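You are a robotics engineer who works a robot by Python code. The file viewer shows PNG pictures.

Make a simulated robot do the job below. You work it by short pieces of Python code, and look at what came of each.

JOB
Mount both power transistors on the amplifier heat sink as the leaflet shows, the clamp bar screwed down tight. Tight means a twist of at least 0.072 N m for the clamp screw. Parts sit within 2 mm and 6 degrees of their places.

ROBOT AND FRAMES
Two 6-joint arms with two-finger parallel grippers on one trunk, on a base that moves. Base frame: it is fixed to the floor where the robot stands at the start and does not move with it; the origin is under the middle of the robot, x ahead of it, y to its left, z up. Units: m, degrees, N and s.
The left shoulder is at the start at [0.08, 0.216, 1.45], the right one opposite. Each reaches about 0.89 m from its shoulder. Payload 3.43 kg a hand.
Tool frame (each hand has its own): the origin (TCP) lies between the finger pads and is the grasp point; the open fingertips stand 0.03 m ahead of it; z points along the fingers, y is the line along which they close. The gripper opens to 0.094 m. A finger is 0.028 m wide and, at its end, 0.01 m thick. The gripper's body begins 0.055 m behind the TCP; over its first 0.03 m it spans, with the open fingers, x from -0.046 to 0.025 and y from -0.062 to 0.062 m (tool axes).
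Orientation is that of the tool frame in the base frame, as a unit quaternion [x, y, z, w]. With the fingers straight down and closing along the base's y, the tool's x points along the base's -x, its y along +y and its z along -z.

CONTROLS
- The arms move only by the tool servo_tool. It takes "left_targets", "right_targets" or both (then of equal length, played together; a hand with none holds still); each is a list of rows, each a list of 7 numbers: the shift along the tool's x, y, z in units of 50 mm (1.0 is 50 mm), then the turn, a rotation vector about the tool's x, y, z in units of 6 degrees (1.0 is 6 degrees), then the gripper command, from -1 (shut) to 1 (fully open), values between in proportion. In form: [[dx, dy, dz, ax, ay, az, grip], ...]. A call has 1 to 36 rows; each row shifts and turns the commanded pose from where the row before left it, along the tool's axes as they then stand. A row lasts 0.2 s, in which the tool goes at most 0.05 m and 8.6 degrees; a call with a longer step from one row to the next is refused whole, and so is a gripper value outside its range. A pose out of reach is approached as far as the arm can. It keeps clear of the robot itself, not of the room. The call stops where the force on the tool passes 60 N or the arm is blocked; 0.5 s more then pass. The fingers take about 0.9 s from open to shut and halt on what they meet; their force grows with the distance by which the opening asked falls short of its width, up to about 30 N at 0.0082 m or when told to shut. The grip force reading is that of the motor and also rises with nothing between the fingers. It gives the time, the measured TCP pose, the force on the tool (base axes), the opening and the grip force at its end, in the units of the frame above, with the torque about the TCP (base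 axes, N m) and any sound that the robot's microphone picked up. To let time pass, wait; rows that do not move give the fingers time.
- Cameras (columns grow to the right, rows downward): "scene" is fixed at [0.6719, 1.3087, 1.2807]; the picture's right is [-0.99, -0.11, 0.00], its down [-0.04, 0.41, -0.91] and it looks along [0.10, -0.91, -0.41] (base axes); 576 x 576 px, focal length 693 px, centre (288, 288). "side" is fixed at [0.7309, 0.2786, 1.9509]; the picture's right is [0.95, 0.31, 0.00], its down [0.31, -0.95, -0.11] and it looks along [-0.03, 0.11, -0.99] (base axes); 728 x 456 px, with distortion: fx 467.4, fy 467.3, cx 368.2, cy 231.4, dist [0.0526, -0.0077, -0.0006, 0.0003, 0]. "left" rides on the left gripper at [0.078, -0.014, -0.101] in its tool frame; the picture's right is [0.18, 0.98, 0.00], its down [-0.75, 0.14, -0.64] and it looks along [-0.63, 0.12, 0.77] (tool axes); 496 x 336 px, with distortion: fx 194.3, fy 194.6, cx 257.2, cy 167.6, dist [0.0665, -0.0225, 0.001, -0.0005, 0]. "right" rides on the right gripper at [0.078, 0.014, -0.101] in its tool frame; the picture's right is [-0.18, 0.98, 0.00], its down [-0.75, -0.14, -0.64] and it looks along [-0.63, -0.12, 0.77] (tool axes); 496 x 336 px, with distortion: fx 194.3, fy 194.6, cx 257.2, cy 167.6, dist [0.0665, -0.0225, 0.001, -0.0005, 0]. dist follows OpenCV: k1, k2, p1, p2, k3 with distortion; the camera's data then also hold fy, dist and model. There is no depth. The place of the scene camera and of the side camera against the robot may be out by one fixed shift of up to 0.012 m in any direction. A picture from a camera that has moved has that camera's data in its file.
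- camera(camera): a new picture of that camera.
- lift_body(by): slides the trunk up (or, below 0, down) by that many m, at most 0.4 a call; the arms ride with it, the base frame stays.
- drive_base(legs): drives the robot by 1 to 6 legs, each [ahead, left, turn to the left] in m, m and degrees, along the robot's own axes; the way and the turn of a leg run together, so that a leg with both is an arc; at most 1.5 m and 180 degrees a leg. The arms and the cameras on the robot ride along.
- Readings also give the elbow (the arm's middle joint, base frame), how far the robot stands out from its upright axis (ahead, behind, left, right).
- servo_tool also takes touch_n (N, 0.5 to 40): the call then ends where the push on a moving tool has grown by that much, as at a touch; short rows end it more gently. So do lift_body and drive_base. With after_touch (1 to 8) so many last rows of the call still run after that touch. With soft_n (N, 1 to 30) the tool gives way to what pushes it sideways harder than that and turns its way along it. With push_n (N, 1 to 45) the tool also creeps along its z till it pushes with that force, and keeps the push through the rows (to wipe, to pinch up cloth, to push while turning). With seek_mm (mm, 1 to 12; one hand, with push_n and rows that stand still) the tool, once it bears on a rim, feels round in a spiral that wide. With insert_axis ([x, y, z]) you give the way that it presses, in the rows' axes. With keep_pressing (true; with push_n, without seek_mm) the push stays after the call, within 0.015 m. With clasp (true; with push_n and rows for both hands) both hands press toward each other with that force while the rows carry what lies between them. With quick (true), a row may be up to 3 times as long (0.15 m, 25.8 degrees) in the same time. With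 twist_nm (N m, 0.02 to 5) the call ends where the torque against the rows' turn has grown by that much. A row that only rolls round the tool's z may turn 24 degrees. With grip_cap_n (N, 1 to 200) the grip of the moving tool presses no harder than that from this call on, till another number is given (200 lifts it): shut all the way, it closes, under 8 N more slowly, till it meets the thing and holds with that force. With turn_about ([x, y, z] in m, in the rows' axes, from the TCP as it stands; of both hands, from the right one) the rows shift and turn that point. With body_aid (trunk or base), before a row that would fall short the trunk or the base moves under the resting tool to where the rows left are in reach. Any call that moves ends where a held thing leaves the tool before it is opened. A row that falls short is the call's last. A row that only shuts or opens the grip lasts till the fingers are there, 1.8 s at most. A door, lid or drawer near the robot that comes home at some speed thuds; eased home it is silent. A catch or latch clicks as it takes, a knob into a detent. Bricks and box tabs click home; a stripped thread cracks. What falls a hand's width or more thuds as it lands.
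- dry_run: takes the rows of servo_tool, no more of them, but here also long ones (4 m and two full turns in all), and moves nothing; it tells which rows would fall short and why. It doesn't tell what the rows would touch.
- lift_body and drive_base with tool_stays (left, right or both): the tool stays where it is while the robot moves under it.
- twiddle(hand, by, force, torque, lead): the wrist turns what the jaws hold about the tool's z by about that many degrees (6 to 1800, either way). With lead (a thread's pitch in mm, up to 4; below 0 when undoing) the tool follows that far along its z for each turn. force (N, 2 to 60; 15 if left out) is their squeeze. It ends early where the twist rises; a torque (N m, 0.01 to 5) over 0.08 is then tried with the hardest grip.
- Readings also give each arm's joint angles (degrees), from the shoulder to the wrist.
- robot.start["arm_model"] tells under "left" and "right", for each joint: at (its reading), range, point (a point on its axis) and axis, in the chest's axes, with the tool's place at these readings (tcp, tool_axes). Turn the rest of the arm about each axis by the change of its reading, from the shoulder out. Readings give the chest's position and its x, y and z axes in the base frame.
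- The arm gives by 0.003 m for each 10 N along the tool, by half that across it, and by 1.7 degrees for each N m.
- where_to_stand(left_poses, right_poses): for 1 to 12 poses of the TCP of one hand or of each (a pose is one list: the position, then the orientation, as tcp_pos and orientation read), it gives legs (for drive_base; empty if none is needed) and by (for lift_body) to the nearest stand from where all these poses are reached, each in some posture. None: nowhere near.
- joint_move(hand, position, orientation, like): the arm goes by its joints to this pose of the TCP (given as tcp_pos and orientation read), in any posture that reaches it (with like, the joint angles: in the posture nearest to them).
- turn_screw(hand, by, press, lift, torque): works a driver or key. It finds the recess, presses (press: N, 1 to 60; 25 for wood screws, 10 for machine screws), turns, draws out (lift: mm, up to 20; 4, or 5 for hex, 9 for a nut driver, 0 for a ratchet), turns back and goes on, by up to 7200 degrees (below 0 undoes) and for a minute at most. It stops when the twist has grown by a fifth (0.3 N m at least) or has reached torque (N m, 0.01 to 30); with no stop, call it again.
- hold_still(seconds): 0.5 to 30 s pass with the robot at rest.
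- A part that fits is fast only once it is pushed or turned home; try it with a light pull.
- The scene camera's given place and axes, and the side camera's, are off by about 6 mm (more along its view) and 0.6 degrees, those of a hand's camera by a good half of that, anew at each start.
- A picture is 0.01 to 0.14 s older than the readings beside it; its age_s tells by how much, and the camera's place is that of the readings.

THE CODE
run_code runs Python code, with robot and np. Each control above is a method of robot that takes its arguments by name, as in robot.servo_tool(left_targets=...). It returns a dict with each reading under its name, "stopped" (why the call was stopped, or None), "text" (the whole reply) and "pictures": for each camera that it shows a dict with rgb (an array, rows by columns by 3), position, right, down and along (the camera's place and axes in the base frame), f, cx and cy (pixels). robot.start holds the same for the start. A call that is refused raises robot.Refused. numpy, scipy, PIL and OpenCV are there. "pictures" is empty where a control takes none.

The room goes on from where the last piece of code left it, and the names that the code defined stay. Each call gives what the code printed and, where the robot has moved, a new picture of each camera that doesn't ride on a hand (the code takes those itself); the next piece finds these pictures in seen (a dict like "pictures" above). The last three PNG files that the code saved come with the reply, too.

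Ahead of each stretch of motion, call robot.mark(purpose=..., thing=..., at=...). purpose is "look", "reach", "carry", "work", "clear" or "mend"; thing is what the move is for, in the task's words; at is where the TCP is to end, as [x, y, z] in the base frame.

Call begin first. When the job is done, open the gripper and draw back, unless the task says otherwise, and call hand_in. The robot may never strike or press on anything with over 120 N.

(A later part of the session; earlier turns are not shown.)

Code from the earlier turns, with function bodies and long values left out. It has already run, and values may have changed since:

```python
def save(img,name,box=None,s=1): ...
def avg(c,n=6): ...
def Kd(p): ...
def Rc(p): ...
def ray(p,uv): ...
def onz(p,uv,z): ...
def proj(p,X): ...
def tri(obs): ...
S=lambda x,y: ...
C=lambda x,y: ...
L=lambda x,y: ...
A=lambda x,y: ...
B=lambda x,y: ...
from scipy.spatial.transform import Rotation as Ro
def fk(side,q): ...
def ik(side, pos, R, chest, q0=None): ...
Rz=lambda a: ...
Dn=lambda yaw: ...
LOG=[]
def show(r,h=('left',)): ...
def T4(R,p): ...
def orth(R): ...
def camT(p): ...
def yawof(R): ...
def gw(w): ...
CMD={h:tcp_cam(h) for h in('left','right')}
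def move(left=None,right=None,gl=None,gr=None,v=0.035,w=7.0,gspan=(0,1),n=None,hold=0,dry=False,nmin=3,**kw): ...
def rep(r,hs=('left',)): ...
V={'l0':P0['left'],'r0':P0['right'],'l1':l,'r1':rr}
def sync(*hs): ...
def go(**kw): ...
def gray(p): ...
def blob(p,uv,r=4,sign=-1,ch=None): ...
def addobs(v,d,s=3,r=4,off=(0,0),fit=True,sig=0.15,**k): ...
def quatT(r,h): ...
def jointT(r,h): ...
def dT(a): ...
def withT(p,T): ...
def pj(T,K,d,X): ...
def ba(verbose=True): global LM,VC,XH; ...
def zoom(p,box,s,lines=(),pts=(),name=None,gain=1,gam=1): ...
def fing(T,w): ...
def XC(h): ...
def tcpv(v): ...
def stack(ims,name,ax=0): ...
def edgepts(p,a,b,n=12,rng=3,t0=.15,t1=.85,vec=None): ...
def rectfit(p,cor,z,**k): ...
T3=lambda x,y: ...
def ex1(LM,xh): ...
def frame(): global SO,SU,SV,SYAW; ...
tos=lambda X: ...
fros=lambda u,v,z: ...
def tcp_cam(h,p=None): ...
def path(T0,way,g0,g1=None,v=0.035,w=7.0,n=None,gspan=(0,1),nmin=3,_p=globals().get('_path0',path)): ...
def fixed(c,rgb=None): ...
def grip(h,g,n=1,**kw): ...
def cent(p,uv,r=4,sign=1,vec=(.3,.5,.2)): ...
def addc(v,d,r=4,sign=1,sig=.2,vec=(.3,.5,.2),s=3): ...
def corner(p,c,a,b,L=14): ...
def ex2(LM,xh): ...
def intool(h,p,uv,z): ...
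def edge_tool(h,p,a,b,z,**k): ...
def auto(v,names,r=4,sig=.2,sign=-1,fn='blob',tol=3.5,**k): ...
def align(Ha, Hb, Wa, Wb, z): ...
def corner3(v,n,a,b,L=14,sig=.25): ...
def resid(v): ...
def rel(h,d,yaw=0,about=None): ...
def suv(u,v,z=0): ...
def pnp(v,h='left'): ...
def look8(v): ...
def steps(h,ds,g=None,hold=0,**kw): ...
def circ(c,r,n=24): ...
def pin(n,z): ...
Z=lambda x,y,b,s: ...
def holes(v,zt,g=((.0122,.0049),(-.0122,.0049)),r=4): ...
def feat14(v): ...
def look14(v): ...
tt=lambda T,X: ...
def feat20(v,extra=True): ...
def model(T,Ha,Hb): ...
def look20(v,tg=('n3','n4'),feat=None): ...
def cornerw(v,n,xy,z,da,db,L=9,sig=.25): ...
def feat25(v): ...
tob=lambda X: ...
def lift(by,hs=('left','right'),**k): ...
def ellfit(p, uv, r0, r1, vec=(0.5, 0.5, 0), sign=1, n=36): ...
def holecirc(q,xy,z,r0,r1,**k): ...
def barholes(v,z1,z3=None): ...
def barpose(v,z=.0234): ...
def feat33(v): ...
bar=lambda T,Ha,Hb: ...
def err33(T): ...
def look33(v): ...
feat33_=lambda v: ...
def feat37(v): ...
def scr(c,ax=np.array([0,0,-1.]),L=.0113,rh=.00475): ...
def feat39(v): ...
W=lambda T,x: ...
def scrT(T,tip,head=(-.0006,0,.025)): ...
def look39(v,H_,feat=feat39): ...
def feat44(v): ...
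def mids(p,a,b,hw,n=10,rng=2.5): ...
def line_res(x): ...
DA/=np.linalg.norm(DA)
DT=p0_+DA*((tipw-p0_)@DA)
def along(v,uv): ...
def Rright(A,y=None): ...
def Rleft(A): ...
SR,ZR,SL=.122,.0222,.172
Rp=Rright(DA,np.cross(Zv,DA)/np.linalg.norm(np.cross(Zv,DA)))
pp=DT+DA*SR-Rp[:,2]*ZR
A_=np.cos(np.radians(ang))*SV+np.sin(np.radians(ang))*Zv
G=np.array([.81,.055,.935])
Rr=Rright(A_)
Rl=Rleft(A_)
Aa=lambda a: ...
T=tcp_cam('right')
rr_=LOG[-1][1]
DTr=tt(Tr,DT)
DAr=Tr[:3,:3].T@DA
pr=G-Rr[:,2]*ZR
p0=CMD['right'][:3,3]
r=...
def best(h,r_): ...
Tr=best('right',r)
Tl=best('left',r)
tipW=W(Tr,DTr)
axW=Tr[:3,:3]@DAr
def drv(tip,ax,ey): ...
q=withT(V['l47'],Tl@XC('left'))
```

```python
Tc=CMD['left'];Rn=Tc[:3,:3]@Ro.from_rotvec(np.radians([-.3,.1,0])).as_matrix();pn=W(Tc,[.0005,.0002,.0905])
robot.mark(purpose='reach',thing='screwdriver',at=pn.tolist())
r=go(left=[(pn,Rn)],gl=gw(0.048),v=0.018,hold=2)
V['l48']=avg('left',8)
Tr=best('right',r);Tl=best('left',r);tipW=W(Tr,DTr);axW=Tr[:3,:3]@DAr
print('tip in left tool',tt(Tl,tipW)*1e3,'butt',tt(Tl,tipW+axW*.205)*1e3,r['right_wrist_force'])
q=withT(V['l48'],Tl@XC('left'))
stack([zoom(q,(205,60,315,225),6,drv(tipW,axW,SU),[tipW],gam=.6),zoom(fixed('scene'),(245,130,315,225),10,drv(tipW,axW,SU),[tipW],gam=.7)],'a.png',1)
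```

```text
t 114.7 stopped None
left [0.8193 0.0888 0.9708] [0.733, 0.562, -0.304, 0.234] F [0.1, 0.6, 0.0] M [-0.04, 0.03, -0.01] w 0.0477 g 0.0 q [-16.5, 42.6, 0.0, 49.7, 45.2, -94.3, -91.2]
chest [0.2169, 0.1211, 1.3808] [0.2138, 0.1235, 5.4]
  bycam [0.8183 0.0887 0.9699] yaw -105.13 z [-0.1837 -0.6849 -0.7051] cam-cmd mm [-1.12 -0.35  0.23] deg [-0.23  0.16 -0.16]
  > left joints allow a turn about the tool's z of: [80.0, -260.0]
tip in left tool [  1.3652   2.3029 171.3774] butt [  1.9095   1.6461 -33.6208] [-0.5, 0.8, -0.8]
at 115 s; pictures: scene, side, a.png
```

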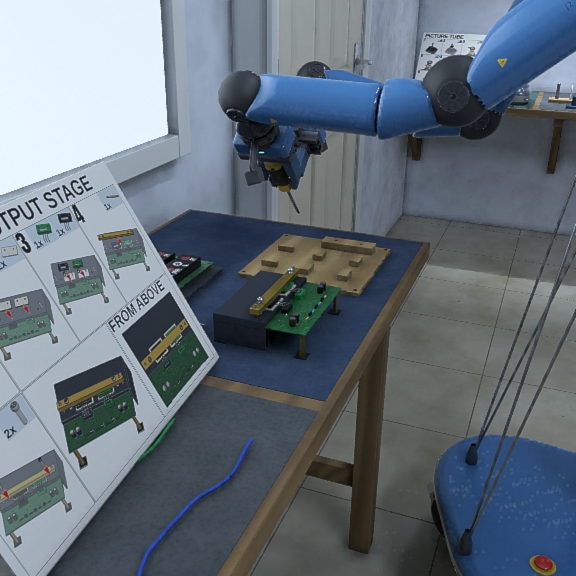

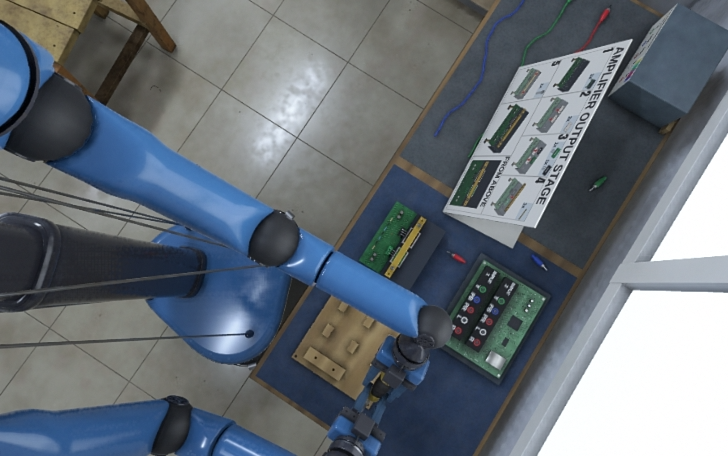

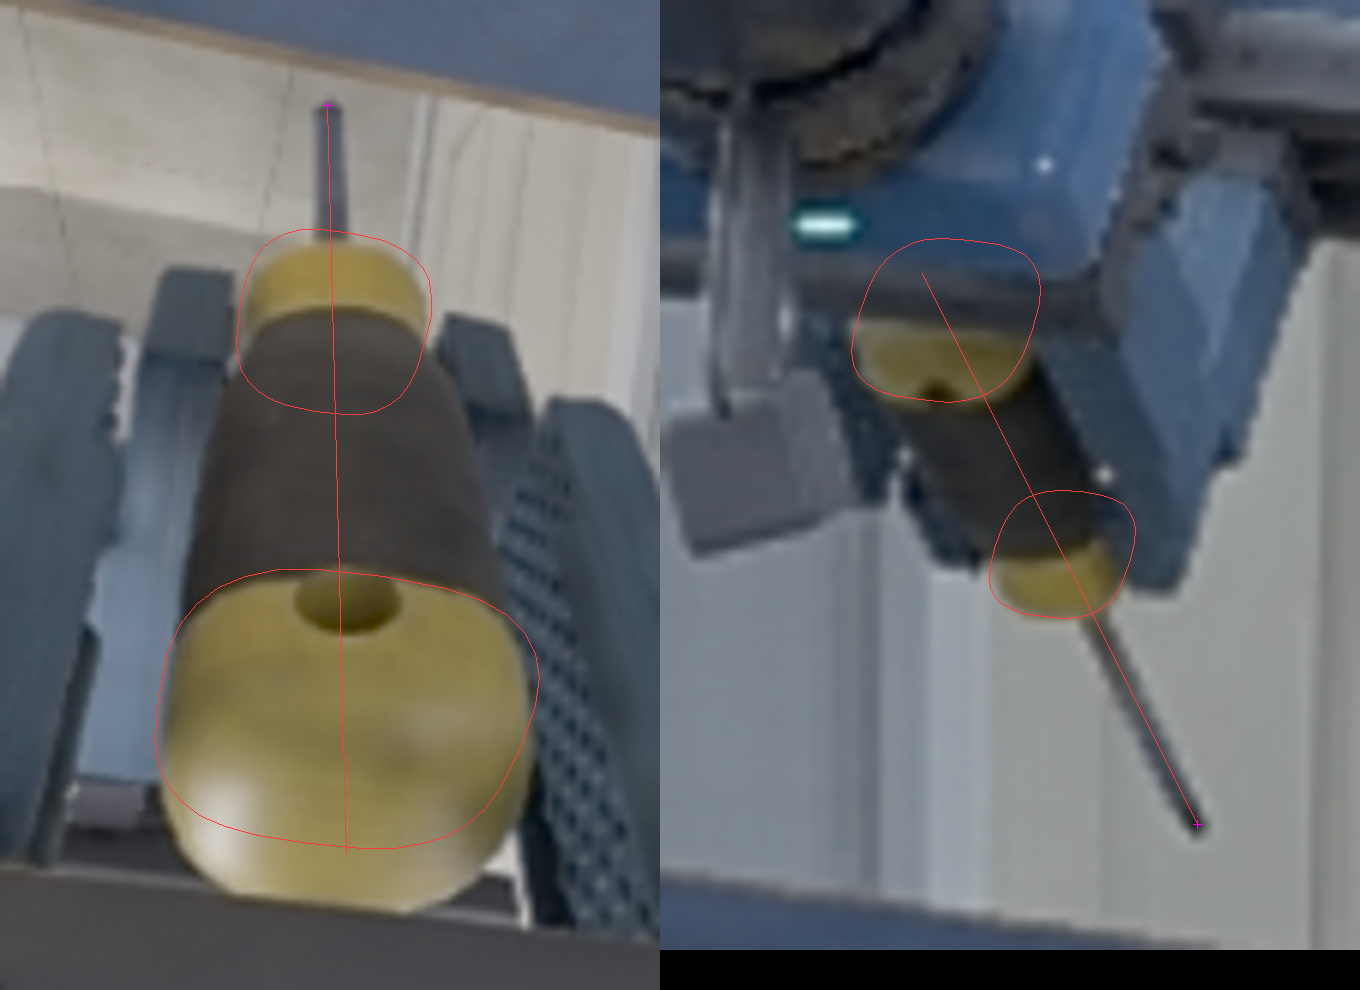

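```python
Tc=CMD['left']
r=go(left=[(W(Tc,[.0012,.0017,0]),Tc[:3,:3]@Ro.from_rotvec(np.radians([-.15,0,0])).as_matrix())],n=1,hold=1)
r=grip('left',-1,grip_cap_n=200);print(r['right_wrist_force'],r['right_moment'])
V['l49']=avg('left',8)
HO_L=best('left',r);HO_R=best('right',r);HOC=(CMD['left'].copy(),CMD['right'].copy())
if 0.026<r['left_gripper_width']<0.038:
    robot.mark(purpose='clear',thing='screwdriver',at=(pr-Rr[:,2]*.06).tolist())
    r=grip('right',gw(0.052))
V['l50']=avg('left',8)
stack([zoom(V[v],(215,60,305,225),6,gam=.6) for v in('l48','l49','l50')],'a.png',1)
```

```text
t 115.4 stopped None
left [0.8207 0.0893 0.9689] [0.731, 0.564, -0.302, 0.236] F [0.4, -0.2, 0.2] M [0.03, 0.0, 0.01] w 0.0477 g 0.1 q [-16.4, 42.7, 0.0, 49.4, 45.1, -93.8, -91.3]
chest [0.2168, 0.1212, 1.3808] [0.2138, 0.1235, 5.4]
  bycam [0.8195 0.0899 0.9687] yaw -104.75 z [-0.1771 -0.6855 -0.7062] cam-cmd mm [-1.8   0.46 -0.08] deg [-0.15  0.1   0.12]
  > left joints allow a turn about the tool's z of: [80.0, -260.0]
t 116.6 stopped None
left [0.821  0.0892 0.9689] [0.731, 0.564, -0.302, 0.236] F [2.2, 0.1, 0.2] M [-0.01, 0.01, 0.05] w 0.033 g 29.9 q [-16.4, 42.6, 0.0, 49.6, 45.1, -93.8, -91.2]
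chest [0.2169, 0.1211, 1.3808] [0.2138, 0.1235, 5.4]
  bycam [0.8195 0.0904 0.9695] yaw -104.62 z [-0.175  -0.6852 -0.7071] cam-cmd mm [-1.8   0.94  0.67] deg [-0.09  0.05  0.25]
  > left joints allow a turn about the tool's z of: [80.0, -260.0]
[-0.6, -0.6, -1.4] [-0.02, 0.02, 0.02]
t 117.6 stopped None
right [0.8076 0.0395 0.9501] [-0.562, 0.734, 0.231, 0.303] F [0.3, -0.6, 0.1] M [-0.01, -0.01, 0.01] w 0.0522 g 0.1 q [7.2, 16.5, 0.0, 89.7, 43.3, -92.4, -69.3]
chest [0.217, 0.1211, 1.3808] [0.2138, 0.1235, 5.4]
  bycam [0.8063 0.0403 0.9514] yaw 75.03 z [ 0.1826  0.6782 -0.7118] cam-cmd mm [0.42 0.45 0.72] deg [-0.4   0.01  0.21]
  > right joints allow a turn about the tool's z of: [240.0, -100.0]
at 118 s; pictures: scene, side, a.png
```

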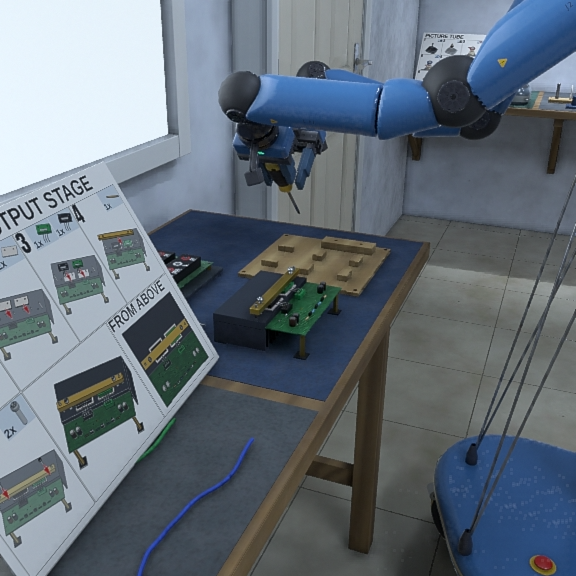

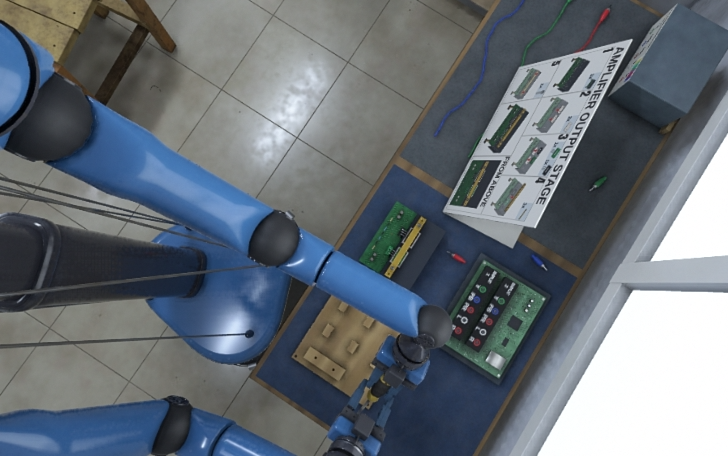

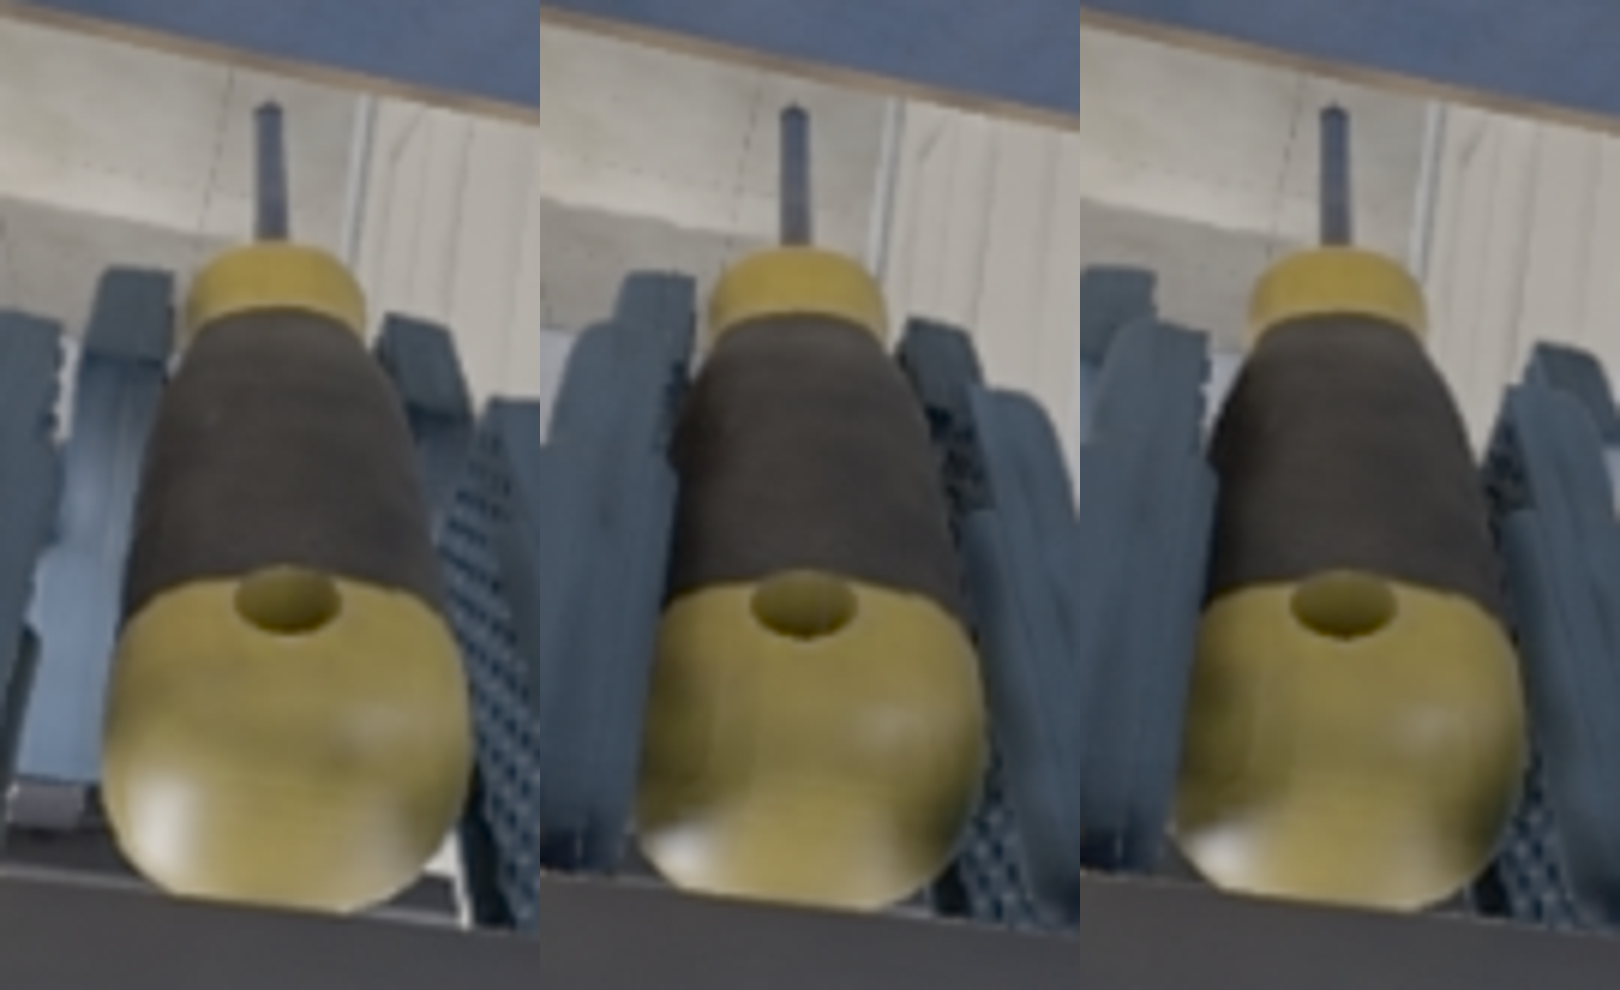

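```python
Tc=CMD['right']
r=go(right=[(W(Tc,[0,0,-.06]),Tc[:3,:3])],v=0.03)
q=withT(V['l50'],XC('left'));DTIP=onz(q,Z(254,105,(215,60),6),.1715);print(DTIP*1e3)
DTIP=np.array([.0005,.0006,.1712])
SHR=fros(0.05,-58.7,23.9);SHL=fros(0.1,59.0,23.9)
Rd=Dn(SYAW);p=SHR+[0,0,.012]-Rd@DTIP
robot.mark(purpose='carry',thing='screwdriver',at=p.tolist())
r=lift(0.12)
CMD['left']=T4(Ro.from_rotvec(np.radians([-.1,.1,.05])).as_matrix()@CMD['left'][:3,:3],CMD['left'][:3,3]+[-.0008,.0003,.0003])
Rm=Ro.from_rotvec(SU*np.radians(-14)).as_matrix()@Dn(-70);print(Rm[:,2])
r=go(left=[((0.80,0.21,1.085),Rm),(p+suv(0,-12,12),Dn(-25)),(p,Rd)],v=0.03,w=8,hold=2)
V['l51']=avg('left',8);save(V['l51']['rgb'],'a.png',None,3)
```

```text
t 119.1 stopped None
right [ 0.7974 -0.004   0.992 ] [-0.562, 0.734, 0.231, 0.302] F [-0.1, 0.5, -0.2] M [0.0, 0.0, 0.02] w 0.0522 g 0.1 q [12.6, 16.9, 0.0, 96.9, 45.4, -101.4, -67.7]
chest [0.217, 0.1211, 1.3808] [0.2138, 0.1235, 5.4]
  bycam [ 0.7956 -0.0023  0.9947] yaw 74.94 z [ 0.1838  0.6793 -0.7104] cam-cmd mm [ 0.83 -1.25  1.54] deg [-0.28 -0.    0.12]
  > right joints allow a turn about the tool's z of: [240.0, -100.0]
[  0.9544  -0.5858 171.5   ]
t 121.1 stopped None
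left [0.8217 0.0888 1.0896] [0.732, 0.564, -0.302, 0.236] F [0.8, -0.4, -0.8] M [0.04, 0.0, -0.02] w 0.033 g 29.8 q [-16.5, 42.7, 0.0, 49.5, 45.0, -93.8, -91.2]
right [ 0.7971 -0.0017  1.1117] [-0.562, 0.734, 0.231, 0.302] F [-0.5, -0.3, 0.4] M [0.0, 0.0, -0.03] w 0.0522 g 0.0 q [12.6, 16.9, 0.0, 97.0, 45.3, -101.4, -67.6]
chest [0.2165, 0.122, 1.5006] [0.2138, 0.1235, 5.4]
  bycam [0.8206 0.0889 1.0896] yaw -104.64 z [-0.175  -0.6853 -0.7069] cam-cmd mm [-0.75 -0.56  0.8 ] deg [-0.11  0.03  0.22]
  bycam [ 0.7949 -0.0013  1.1124] yaw 74.95 z [ 0.1834  0.679  -0.7109] cam-cmd mm [ 0.09 -0.25 -0.74] deg [-0.31  0.01  0.14]
[-0.0634 -0.2335 -0.9703]
t 124.6 stopped None
left [0.7708 0.3172 1.0534] [0.13, 0.992, -0.001, 0.001] F [-0.3, 0.1, -1.1] M [-0.02, 0.03, 0.02] w 0.033 g 30.4 q [-8.3, 24.5, 0.0, 85.4, 0.1, -109.8, -11.9]
chest [0.2163, 0.1221, 1.5006] [0.2138, 0.1235, 5.4]
  bycam [0.7693 0.3181 1.0534] yaw -14.94 z [ 0.     -0.0021 -1.    ] cam-cmd mm [-0.87  0.39 -0.34] deg [-0.12 -0.    0.24]
  > left joints allow a turn about the tool's z of: [160.0, -180.0]
at 125 s; pictures: scene, side, a.png
```

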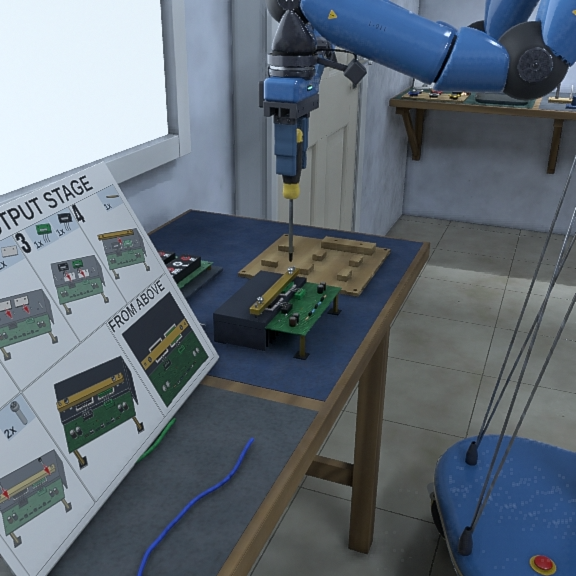

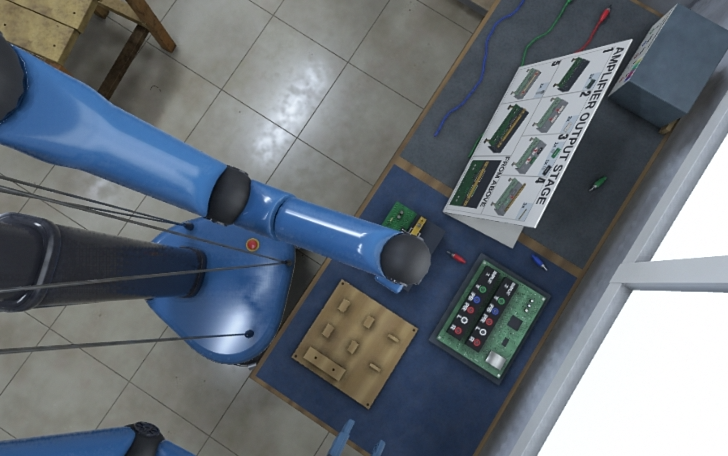

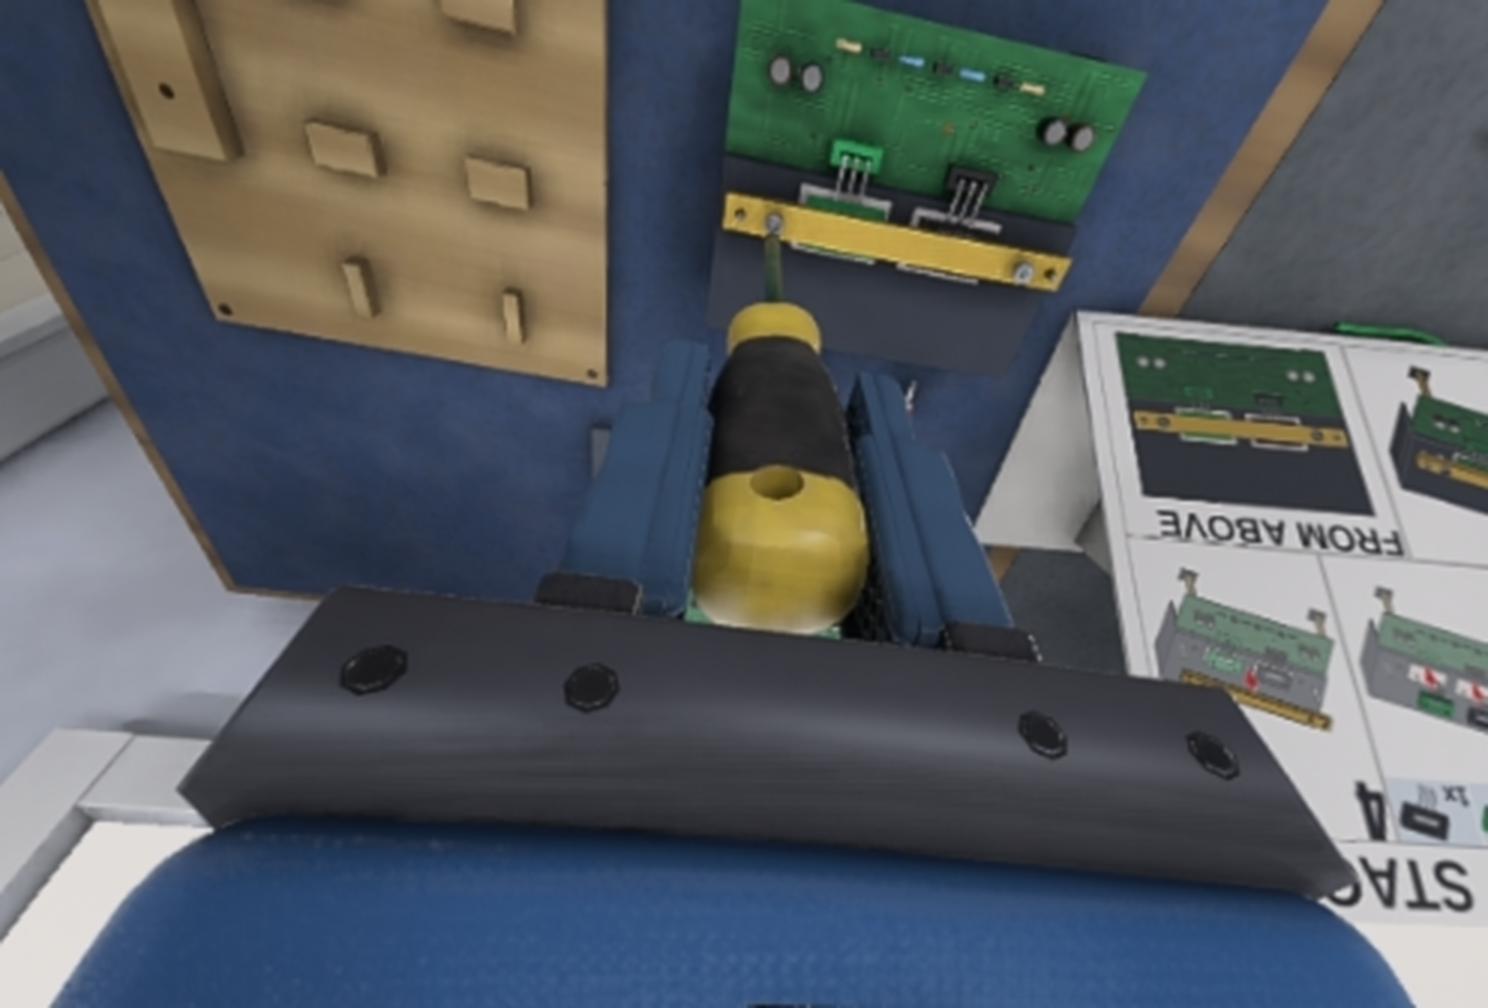

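```python
def feat51(v):
    auto(v,['t2','t3'],r=4,sig=.15);auto(v,['r1','r2','r3','r4'],r=6,sign=1,fn='cent',vec=(.5,0,.5),sig=.3);corner3(v,'pcbNL',-SV*.01,SU*.01,sig=.2)
for it in range(2): feat51('l51');T=pnp('l51')
resid('l51');print(T[:3,2],'tip-head',tos(W(T,DTIP))-tos(SHR))
def viewtip(v,T,SH,name='a.png'):
    sc_=fixed('scene');c=proj(sc_,SH)[0].astype(int);bx=(c[0]-10,c[1]-28,c[0]+10,c[1]+10)
    ln=[[W(T,DTIP),W(T,DTIP*[1,1,0])],circ(SH,.003),circ(SH-[0,0,.0037],.00475)]
    c=proj(VC[v],SH)[0].astype(int);b2=(c[0]-10,c[1]-10,c[0]+10,c[1]+28)
    stack([zoom(sc_,bx,20,ln,[W(T,DTIP)],gam=.8),zoom(sc_,bx,20,gam=.8),zoom(VC[v],b2,20,ln,[W(T,DTIP)],gam=.7),zoom(VC[v],b2,20,gam=.7)],name,1)
viewtip('l51',T,SHR)
zoom(fixed('scene'),(260,90,320,280),6,[[W(T,[0,0,.1712]),W(T,[0,0,-.06])]],name='b.png',gam=.8)
```

```text
corner far [ 0.2312 -1.5489]
l51 pnp [-0.98  0.19 -0.28 -0.02 -0.04  0.08] cost 3.4
l51 pnp [-0.99  0.23 -0.16 -0.01 -0.05  0.09] cost 4.1
l51 {'t2': [-0.08, -0.1], 't3': [0.02, 0.08], 'r1': [0.19, 0.05], 'r2': [0.19, -0.01], 'r3': [-0.34, -0.18], 'r4': [0.18, -0.11], 'pcbNL': [-0.03, 0.23]}
[ 0.001  -0.0022 -1.    ] tip-head [ 0.3084  0.0634 11.8207]
at 125 s; pictures: a.png, b.png
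```

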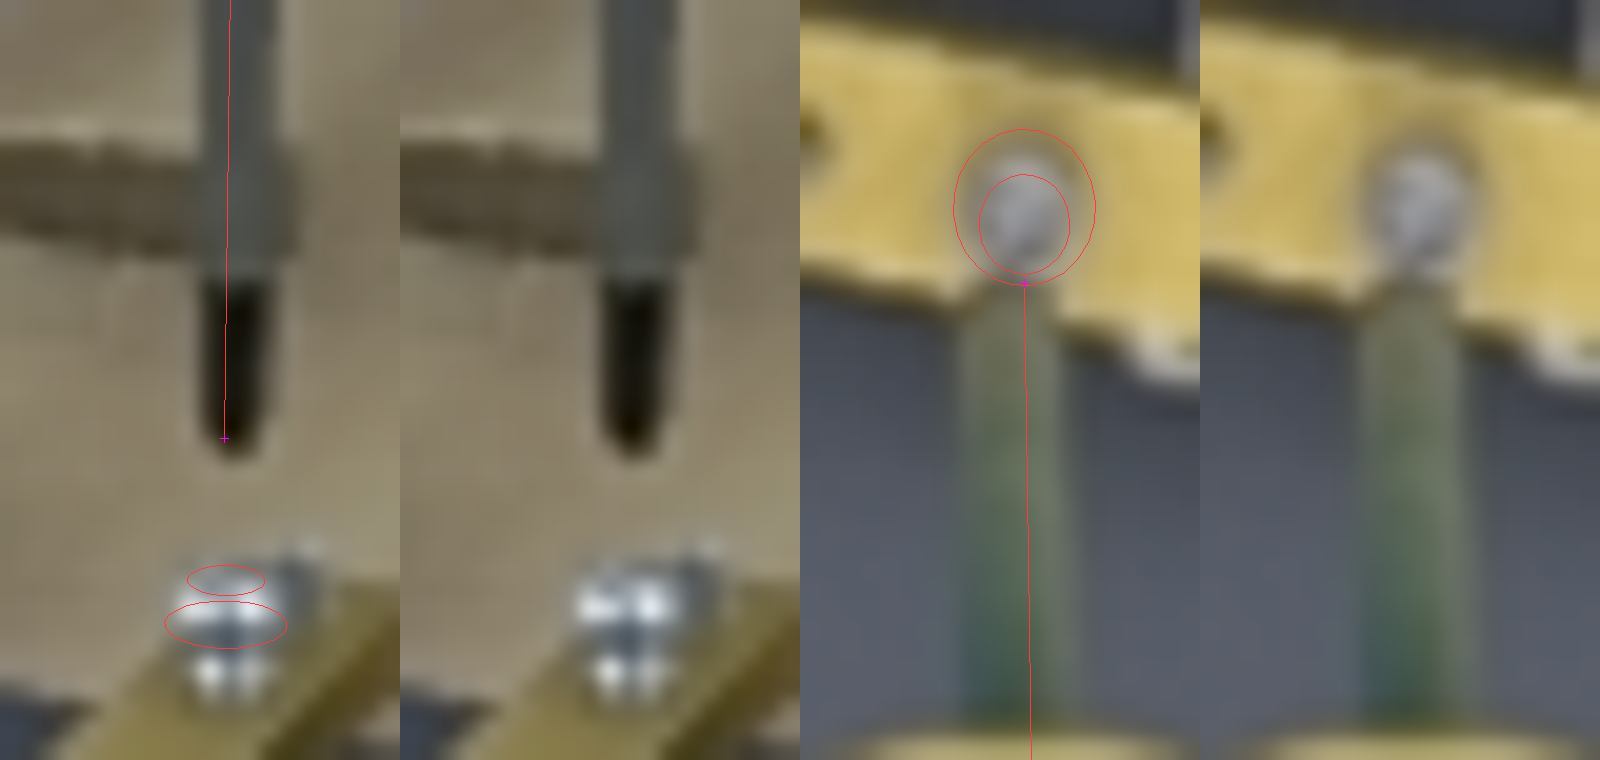

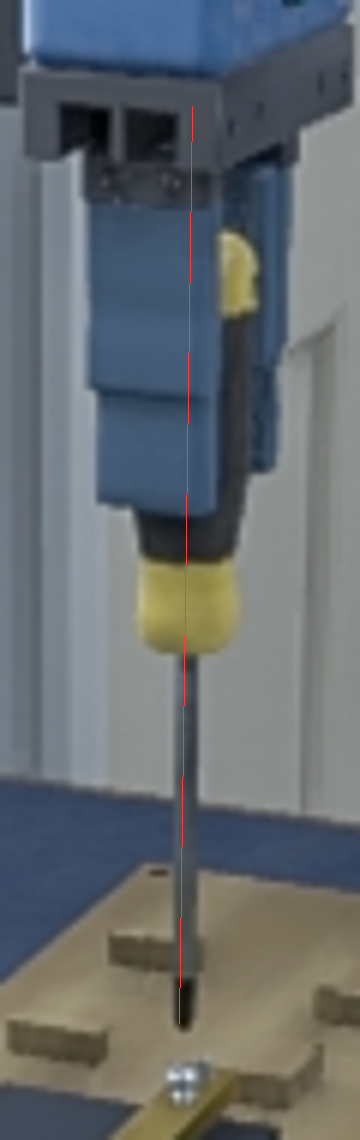

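```python
DTIP=np.array([.0009,-.0004,.1725])
robot.mark(purpose='reach',thing='clamp screw',at=(CMD['left'][:3,3]+suv(.2,.7,-4)).tolist())
r=go(left=rel('left',suv(.2,.7,-4)),n=2,hold=1)
robot.mark(purpose='work',thing='clamp screw',at=(CMD['left'][:3,3]+[0,0,-.008]).tolist())
r=robot.turn_screw(hand='left',by=1620,press=10,lift=4,torque=0.1)
print(r['text'])
V['l52']=avg('left',8);save(V['l52']['rgb'],'a.png',None,3)
zoom(fixed('scene'),(235,245,315,335),12,name='b.png',gam=.7)
```

```text
t 125.3 stopped None
left [0.7704 0.3192 1.0479] [0.13, 0.991, -0.001, 0.001] F [0.4, 1.3, 0.2] M [0.02, 0.02, 0.01] w 0.033 g 30.1 q [-8.2, 24.2, 0.0, 85.0, 0.1, -109.1, -12.1]
chest [0.2164, 0.1221, 1.5006] [0.2138, 0.1235, 5.4]
  bycam [0.7695 0.3195 1.0487] yaw -15.01 z [-0.0011 -0.0015 -1.    ] cam-cmd mm [-1.07  1.14 -1.03] deg [-0.09  0.06  0.17]
  > left joints allow a turn about the tool's z of: [160.0, -180.0]
time: 179.7
left_tcp_pos: [0.7678, 0.3178, 1.045]
left_orientation: [0.915, 0.403, 0.001, 0.002]
left_wrist_force: [0.6, -0.4, -1.4]
left_moment: [-0.01, -0.05, 0.0]
left_gripper_width: 0.033
left_grip_force: 30.4
left_joint angles: [-8.3, 23.5, 0.0, 85.2, 0.2, -108.4, -129.6]
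left_elbow: [0.4532, 0.3356, 1.1813]
right_tcp_pos: [0.7958, -0.0025, 1.1144]
right_orientation: [-0.562, 0.734, 0.231, 0.302]
right_wrist_force: [0.3, 0.1, 0.0]
right_moment: [0.0, 0.01, -0.01]
right_gripper_width: 0.0522
right_grip_force: 0.1
right_joint angles: [12.6, 16.9, 0.0, 97.1, 45.4, -101.5, -67.6]
right_elbow: [0.4555, -0.1008, 1.1641]
trunk travel left (down, up): [-0.832, 0.008]
robot x, y, heading: [0.2138, 0.1235, 5.4]
stands out: [0.638, 0.403, 0.377, 0.369]
chest position: [0.2163, 0.1221, 1.5006]
chest axes: [[0.9957, 0.0931, -0.0003], [-0.0931, 0.9957, 0.0], [0.0003, 0.0, 1.0]]
turned: 283.0
at 180 s; pictures: scene, side, a.png, b.png
```

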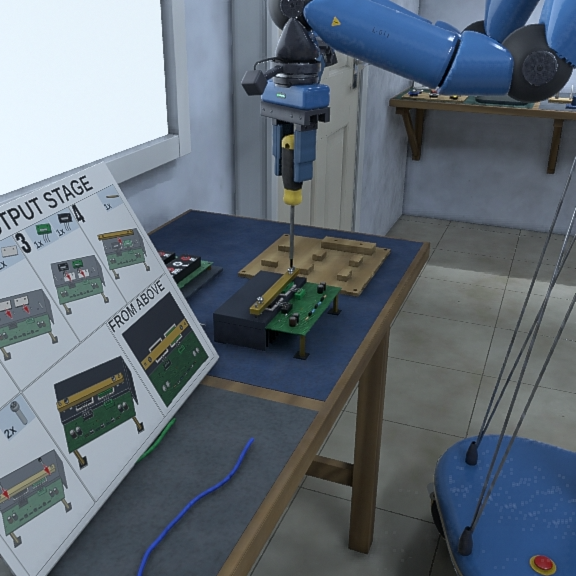

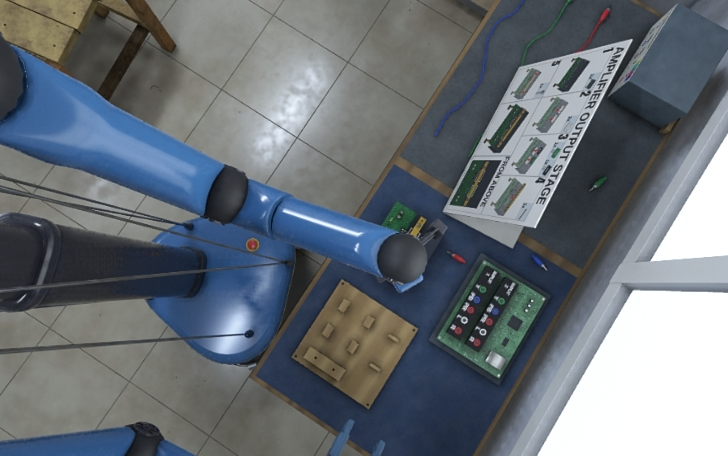

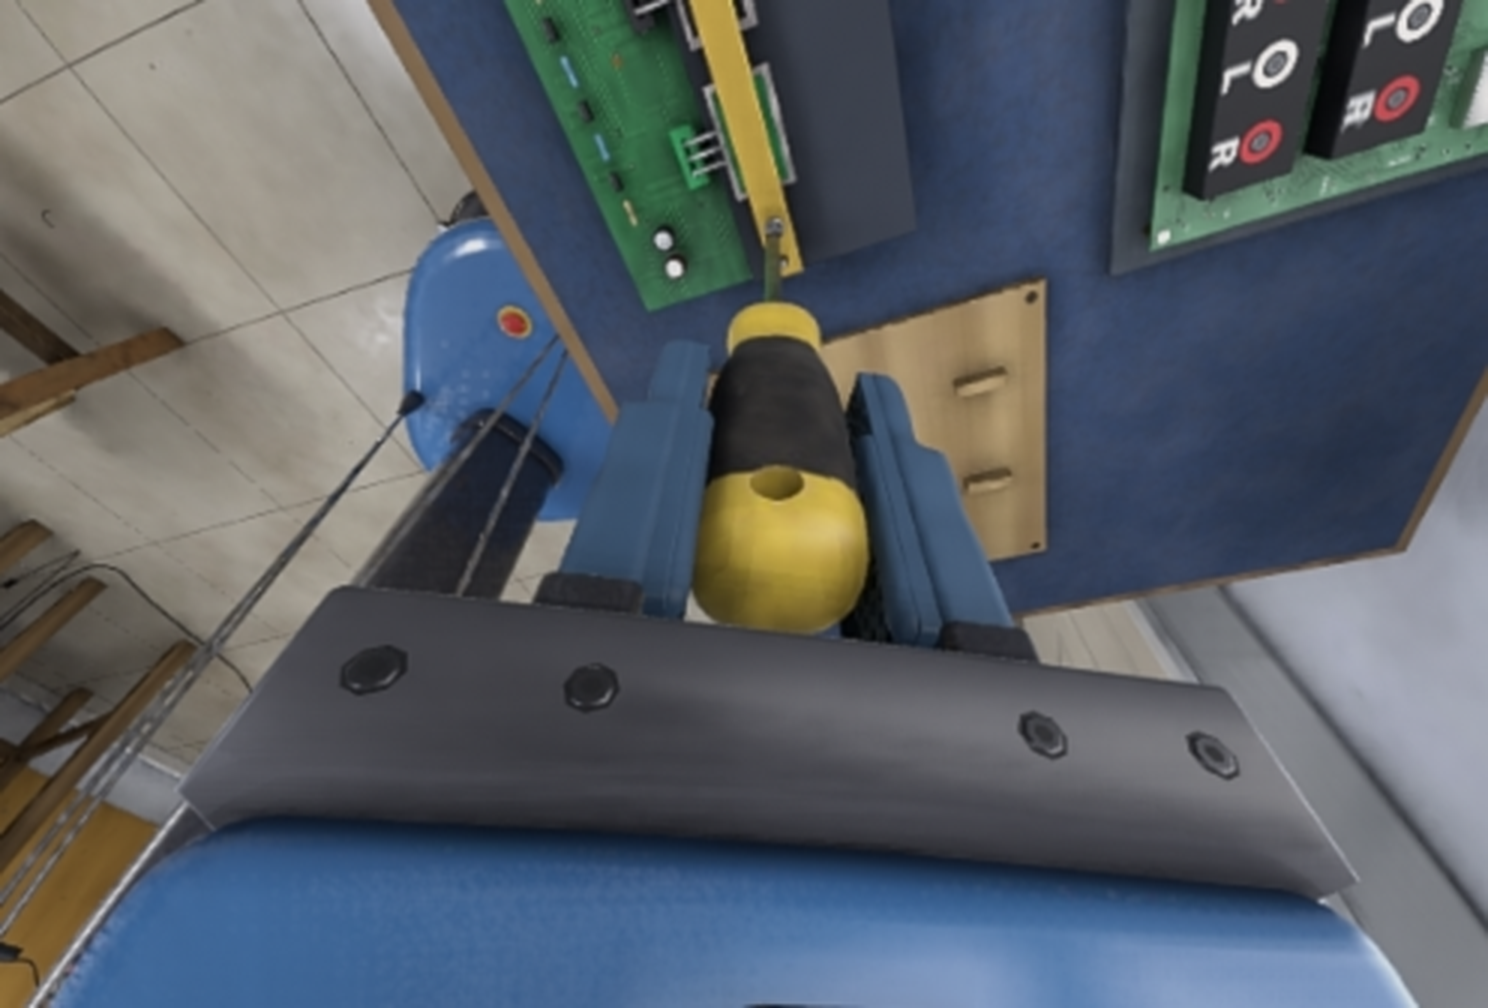

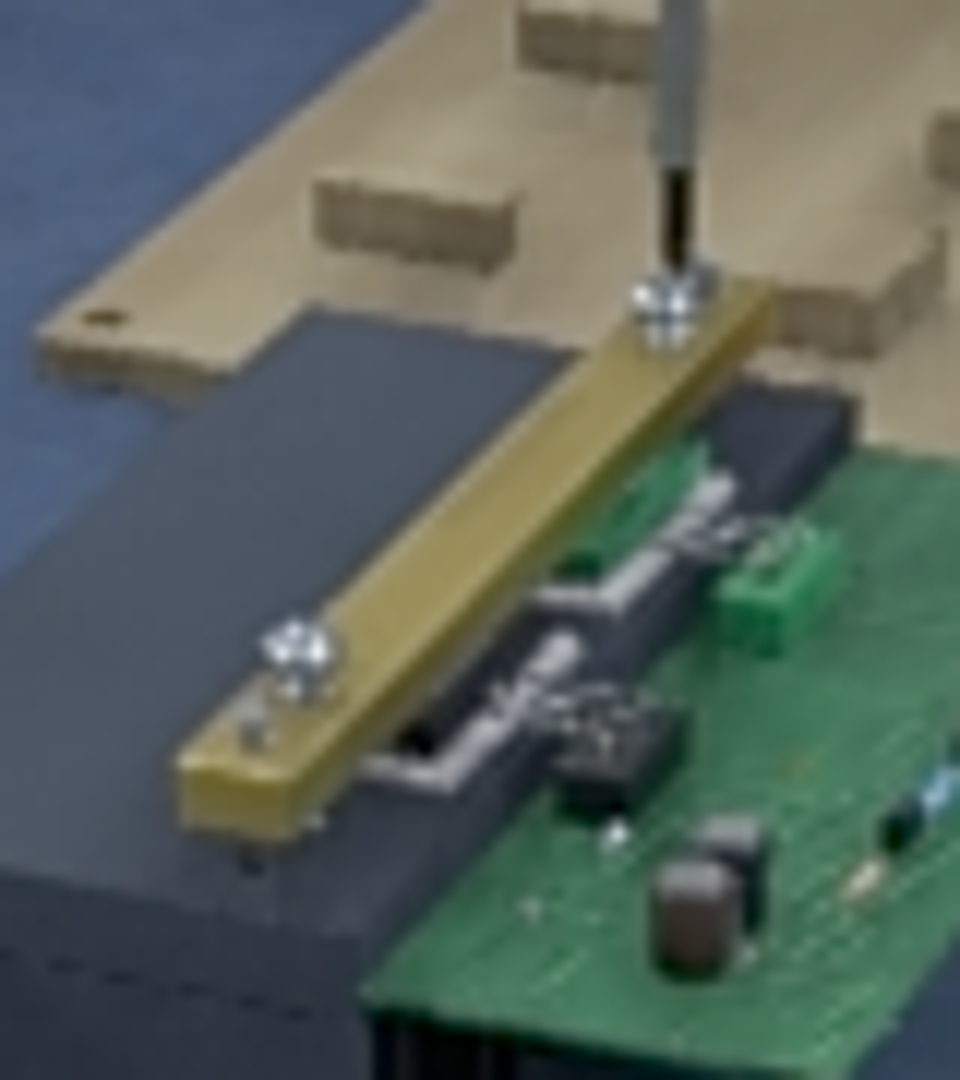

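```python
def feat52(v):
    auto(v,['t2','t3'],r=4,sig=.15);auto(v,['r2','r3','r4'],r=6,sign=1,fn='cent',vec=(.5,0,.5),sig=.3);corner3(v,'pcbNR',SV*.01,SU*.01,sig=.2);auto(v,['wd'],r=4,sign=1,fn='cent',vec=(1,0,.3),sig=.3)
for it in range(2): feat52('l52');T=pnp('l52')
resid('l52');SH=SHR-[0,0,.0006];print(T[:3,2],'tip-head',tos(W(T,DTIP))-tos(SH))
viewtip('l52',T,SH)
print({k:v for k,v in r.items() if not k.startswith(('left_','right_','text','pictures'))})
```

```text
far l52 t3 [21.5011  2.027 ]
l52 pnp [ 0.04  0.16 -0.38 -0.1  -0.01  0.21] cost 5.3
far l52 t3 [-2.7824 10.8015]
l52 pnp [ 0.04  0.17 -0.38 -0.1  -0.01  0.21] cost 5.3
l52 {'t2': [-0.12, 0.11], 'r2': [0.13, -0.03], 'r3': [0.04, -0.04], 'r4': [-0.07, -0.06], 'pcbNR': [-0.05, -0.12], 'wd': [0.63, 0.11]}
[ 0.0055 -0.0039 -1.    ] tip-head [-0.8483 -0.1794  2.2238]
{'stopped': None, 'time': 179.7, 'trunk travel left (down, up)': [-0.832, 0.008], 'robot x, y, heading': [0.2138, 0.1235, 5.4], 'stands out': [0.638, 0.403, 0.377, 0.369], 'chest position': [0.2163, 0.1221, 1.5006], 'chest axes': [[0.9957, 0.0931, -0.0003], [-0.0931, 0.9957, 0.0], [0.0003, 0.0, 1.0]], 'turned': 283.0}
at 180 s; pictures: a.png
```

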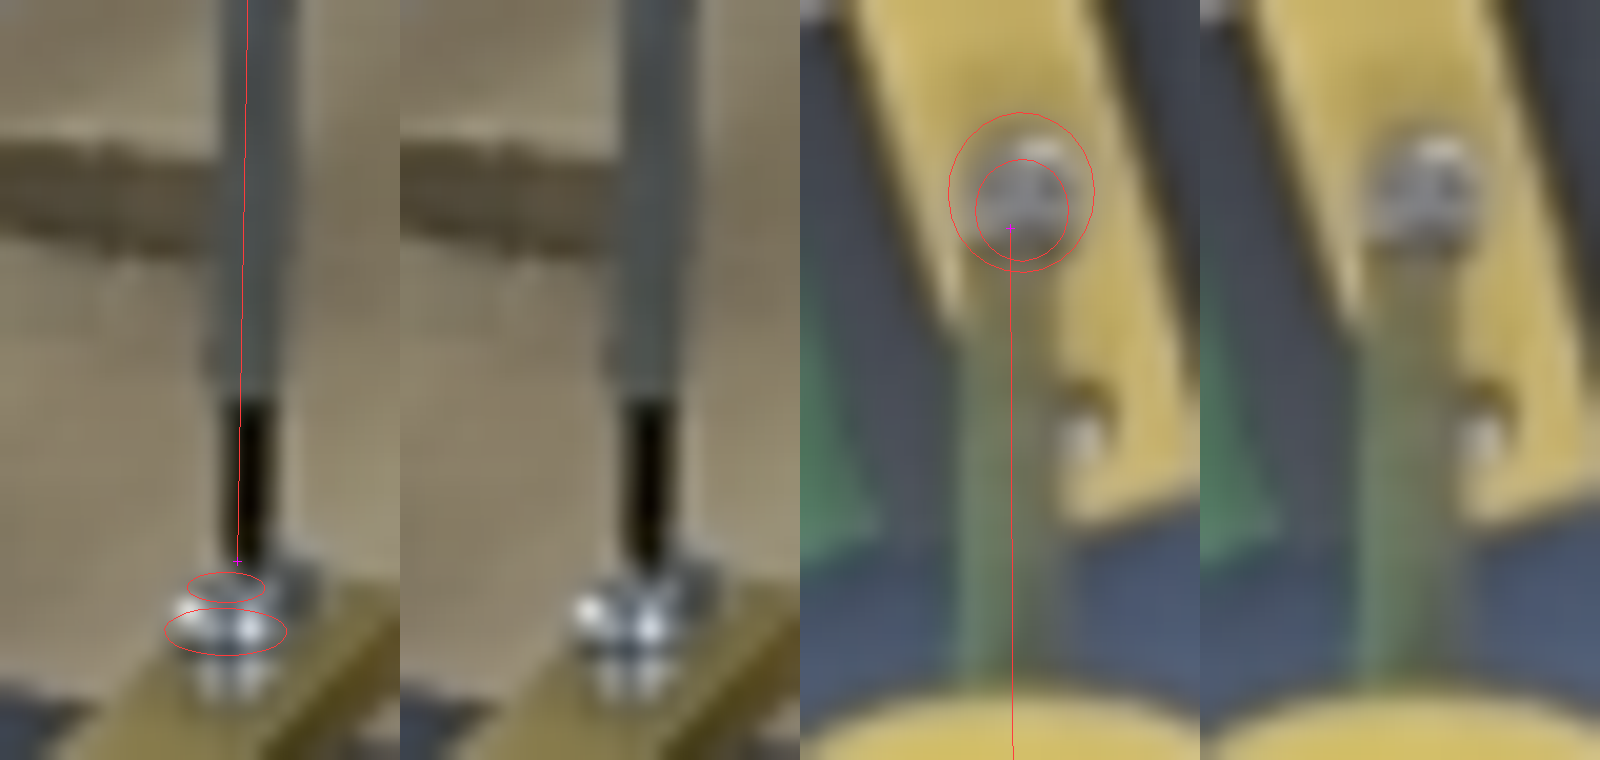

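```python
TURN={'R':283,'L':0}
def tscrew(k,by,torque=.1,press=10,lift=4):
    t0=LASTT[0];r=robot.turn_screw(hand='left',by=by,press=press,lift=lift,torque=torque);LASTT[0]=r['time']
    TURN[k]+=r.get('turned',0) or 0;print('dt',r['time']-t0,'total',TURN);rep(r);return r
LASTT=[179.7]
r=tscrew('R',1620-283)
zoom(fixed('scene'),(270,245,315,295),18,name='b.png',gam=.7)
```

```text
dt 50.0 total {'R': 1195.0, 'L': 0}
t 229.7 stopped None
left [0.7682 0.3176 1.0421] [0.835, 0.55, 0.0, 0.002] F [0.0, 0.5, -2.3] M [-0.03, 0.0, 0.04] w 0.033 g 30.2 q [-8.3, 23.6, 0.0, 84.7, 0.2, -108.1, -110.1]
chest [0.2163, 0.1221, 1.5006] [0.2138, 0.1234, 5.4]
  bycam [0.7675 0.3181 1.0419] yaw -113.25 z [ 0.0016 -0.0011 -1.    ] cam-cmd mm [-3.08 -0.28 -7.9 ] deg [  0.04  -0.12 -98.07]
  > turned: 912.0
at 230 s; pictures: scene, side, b.png
```

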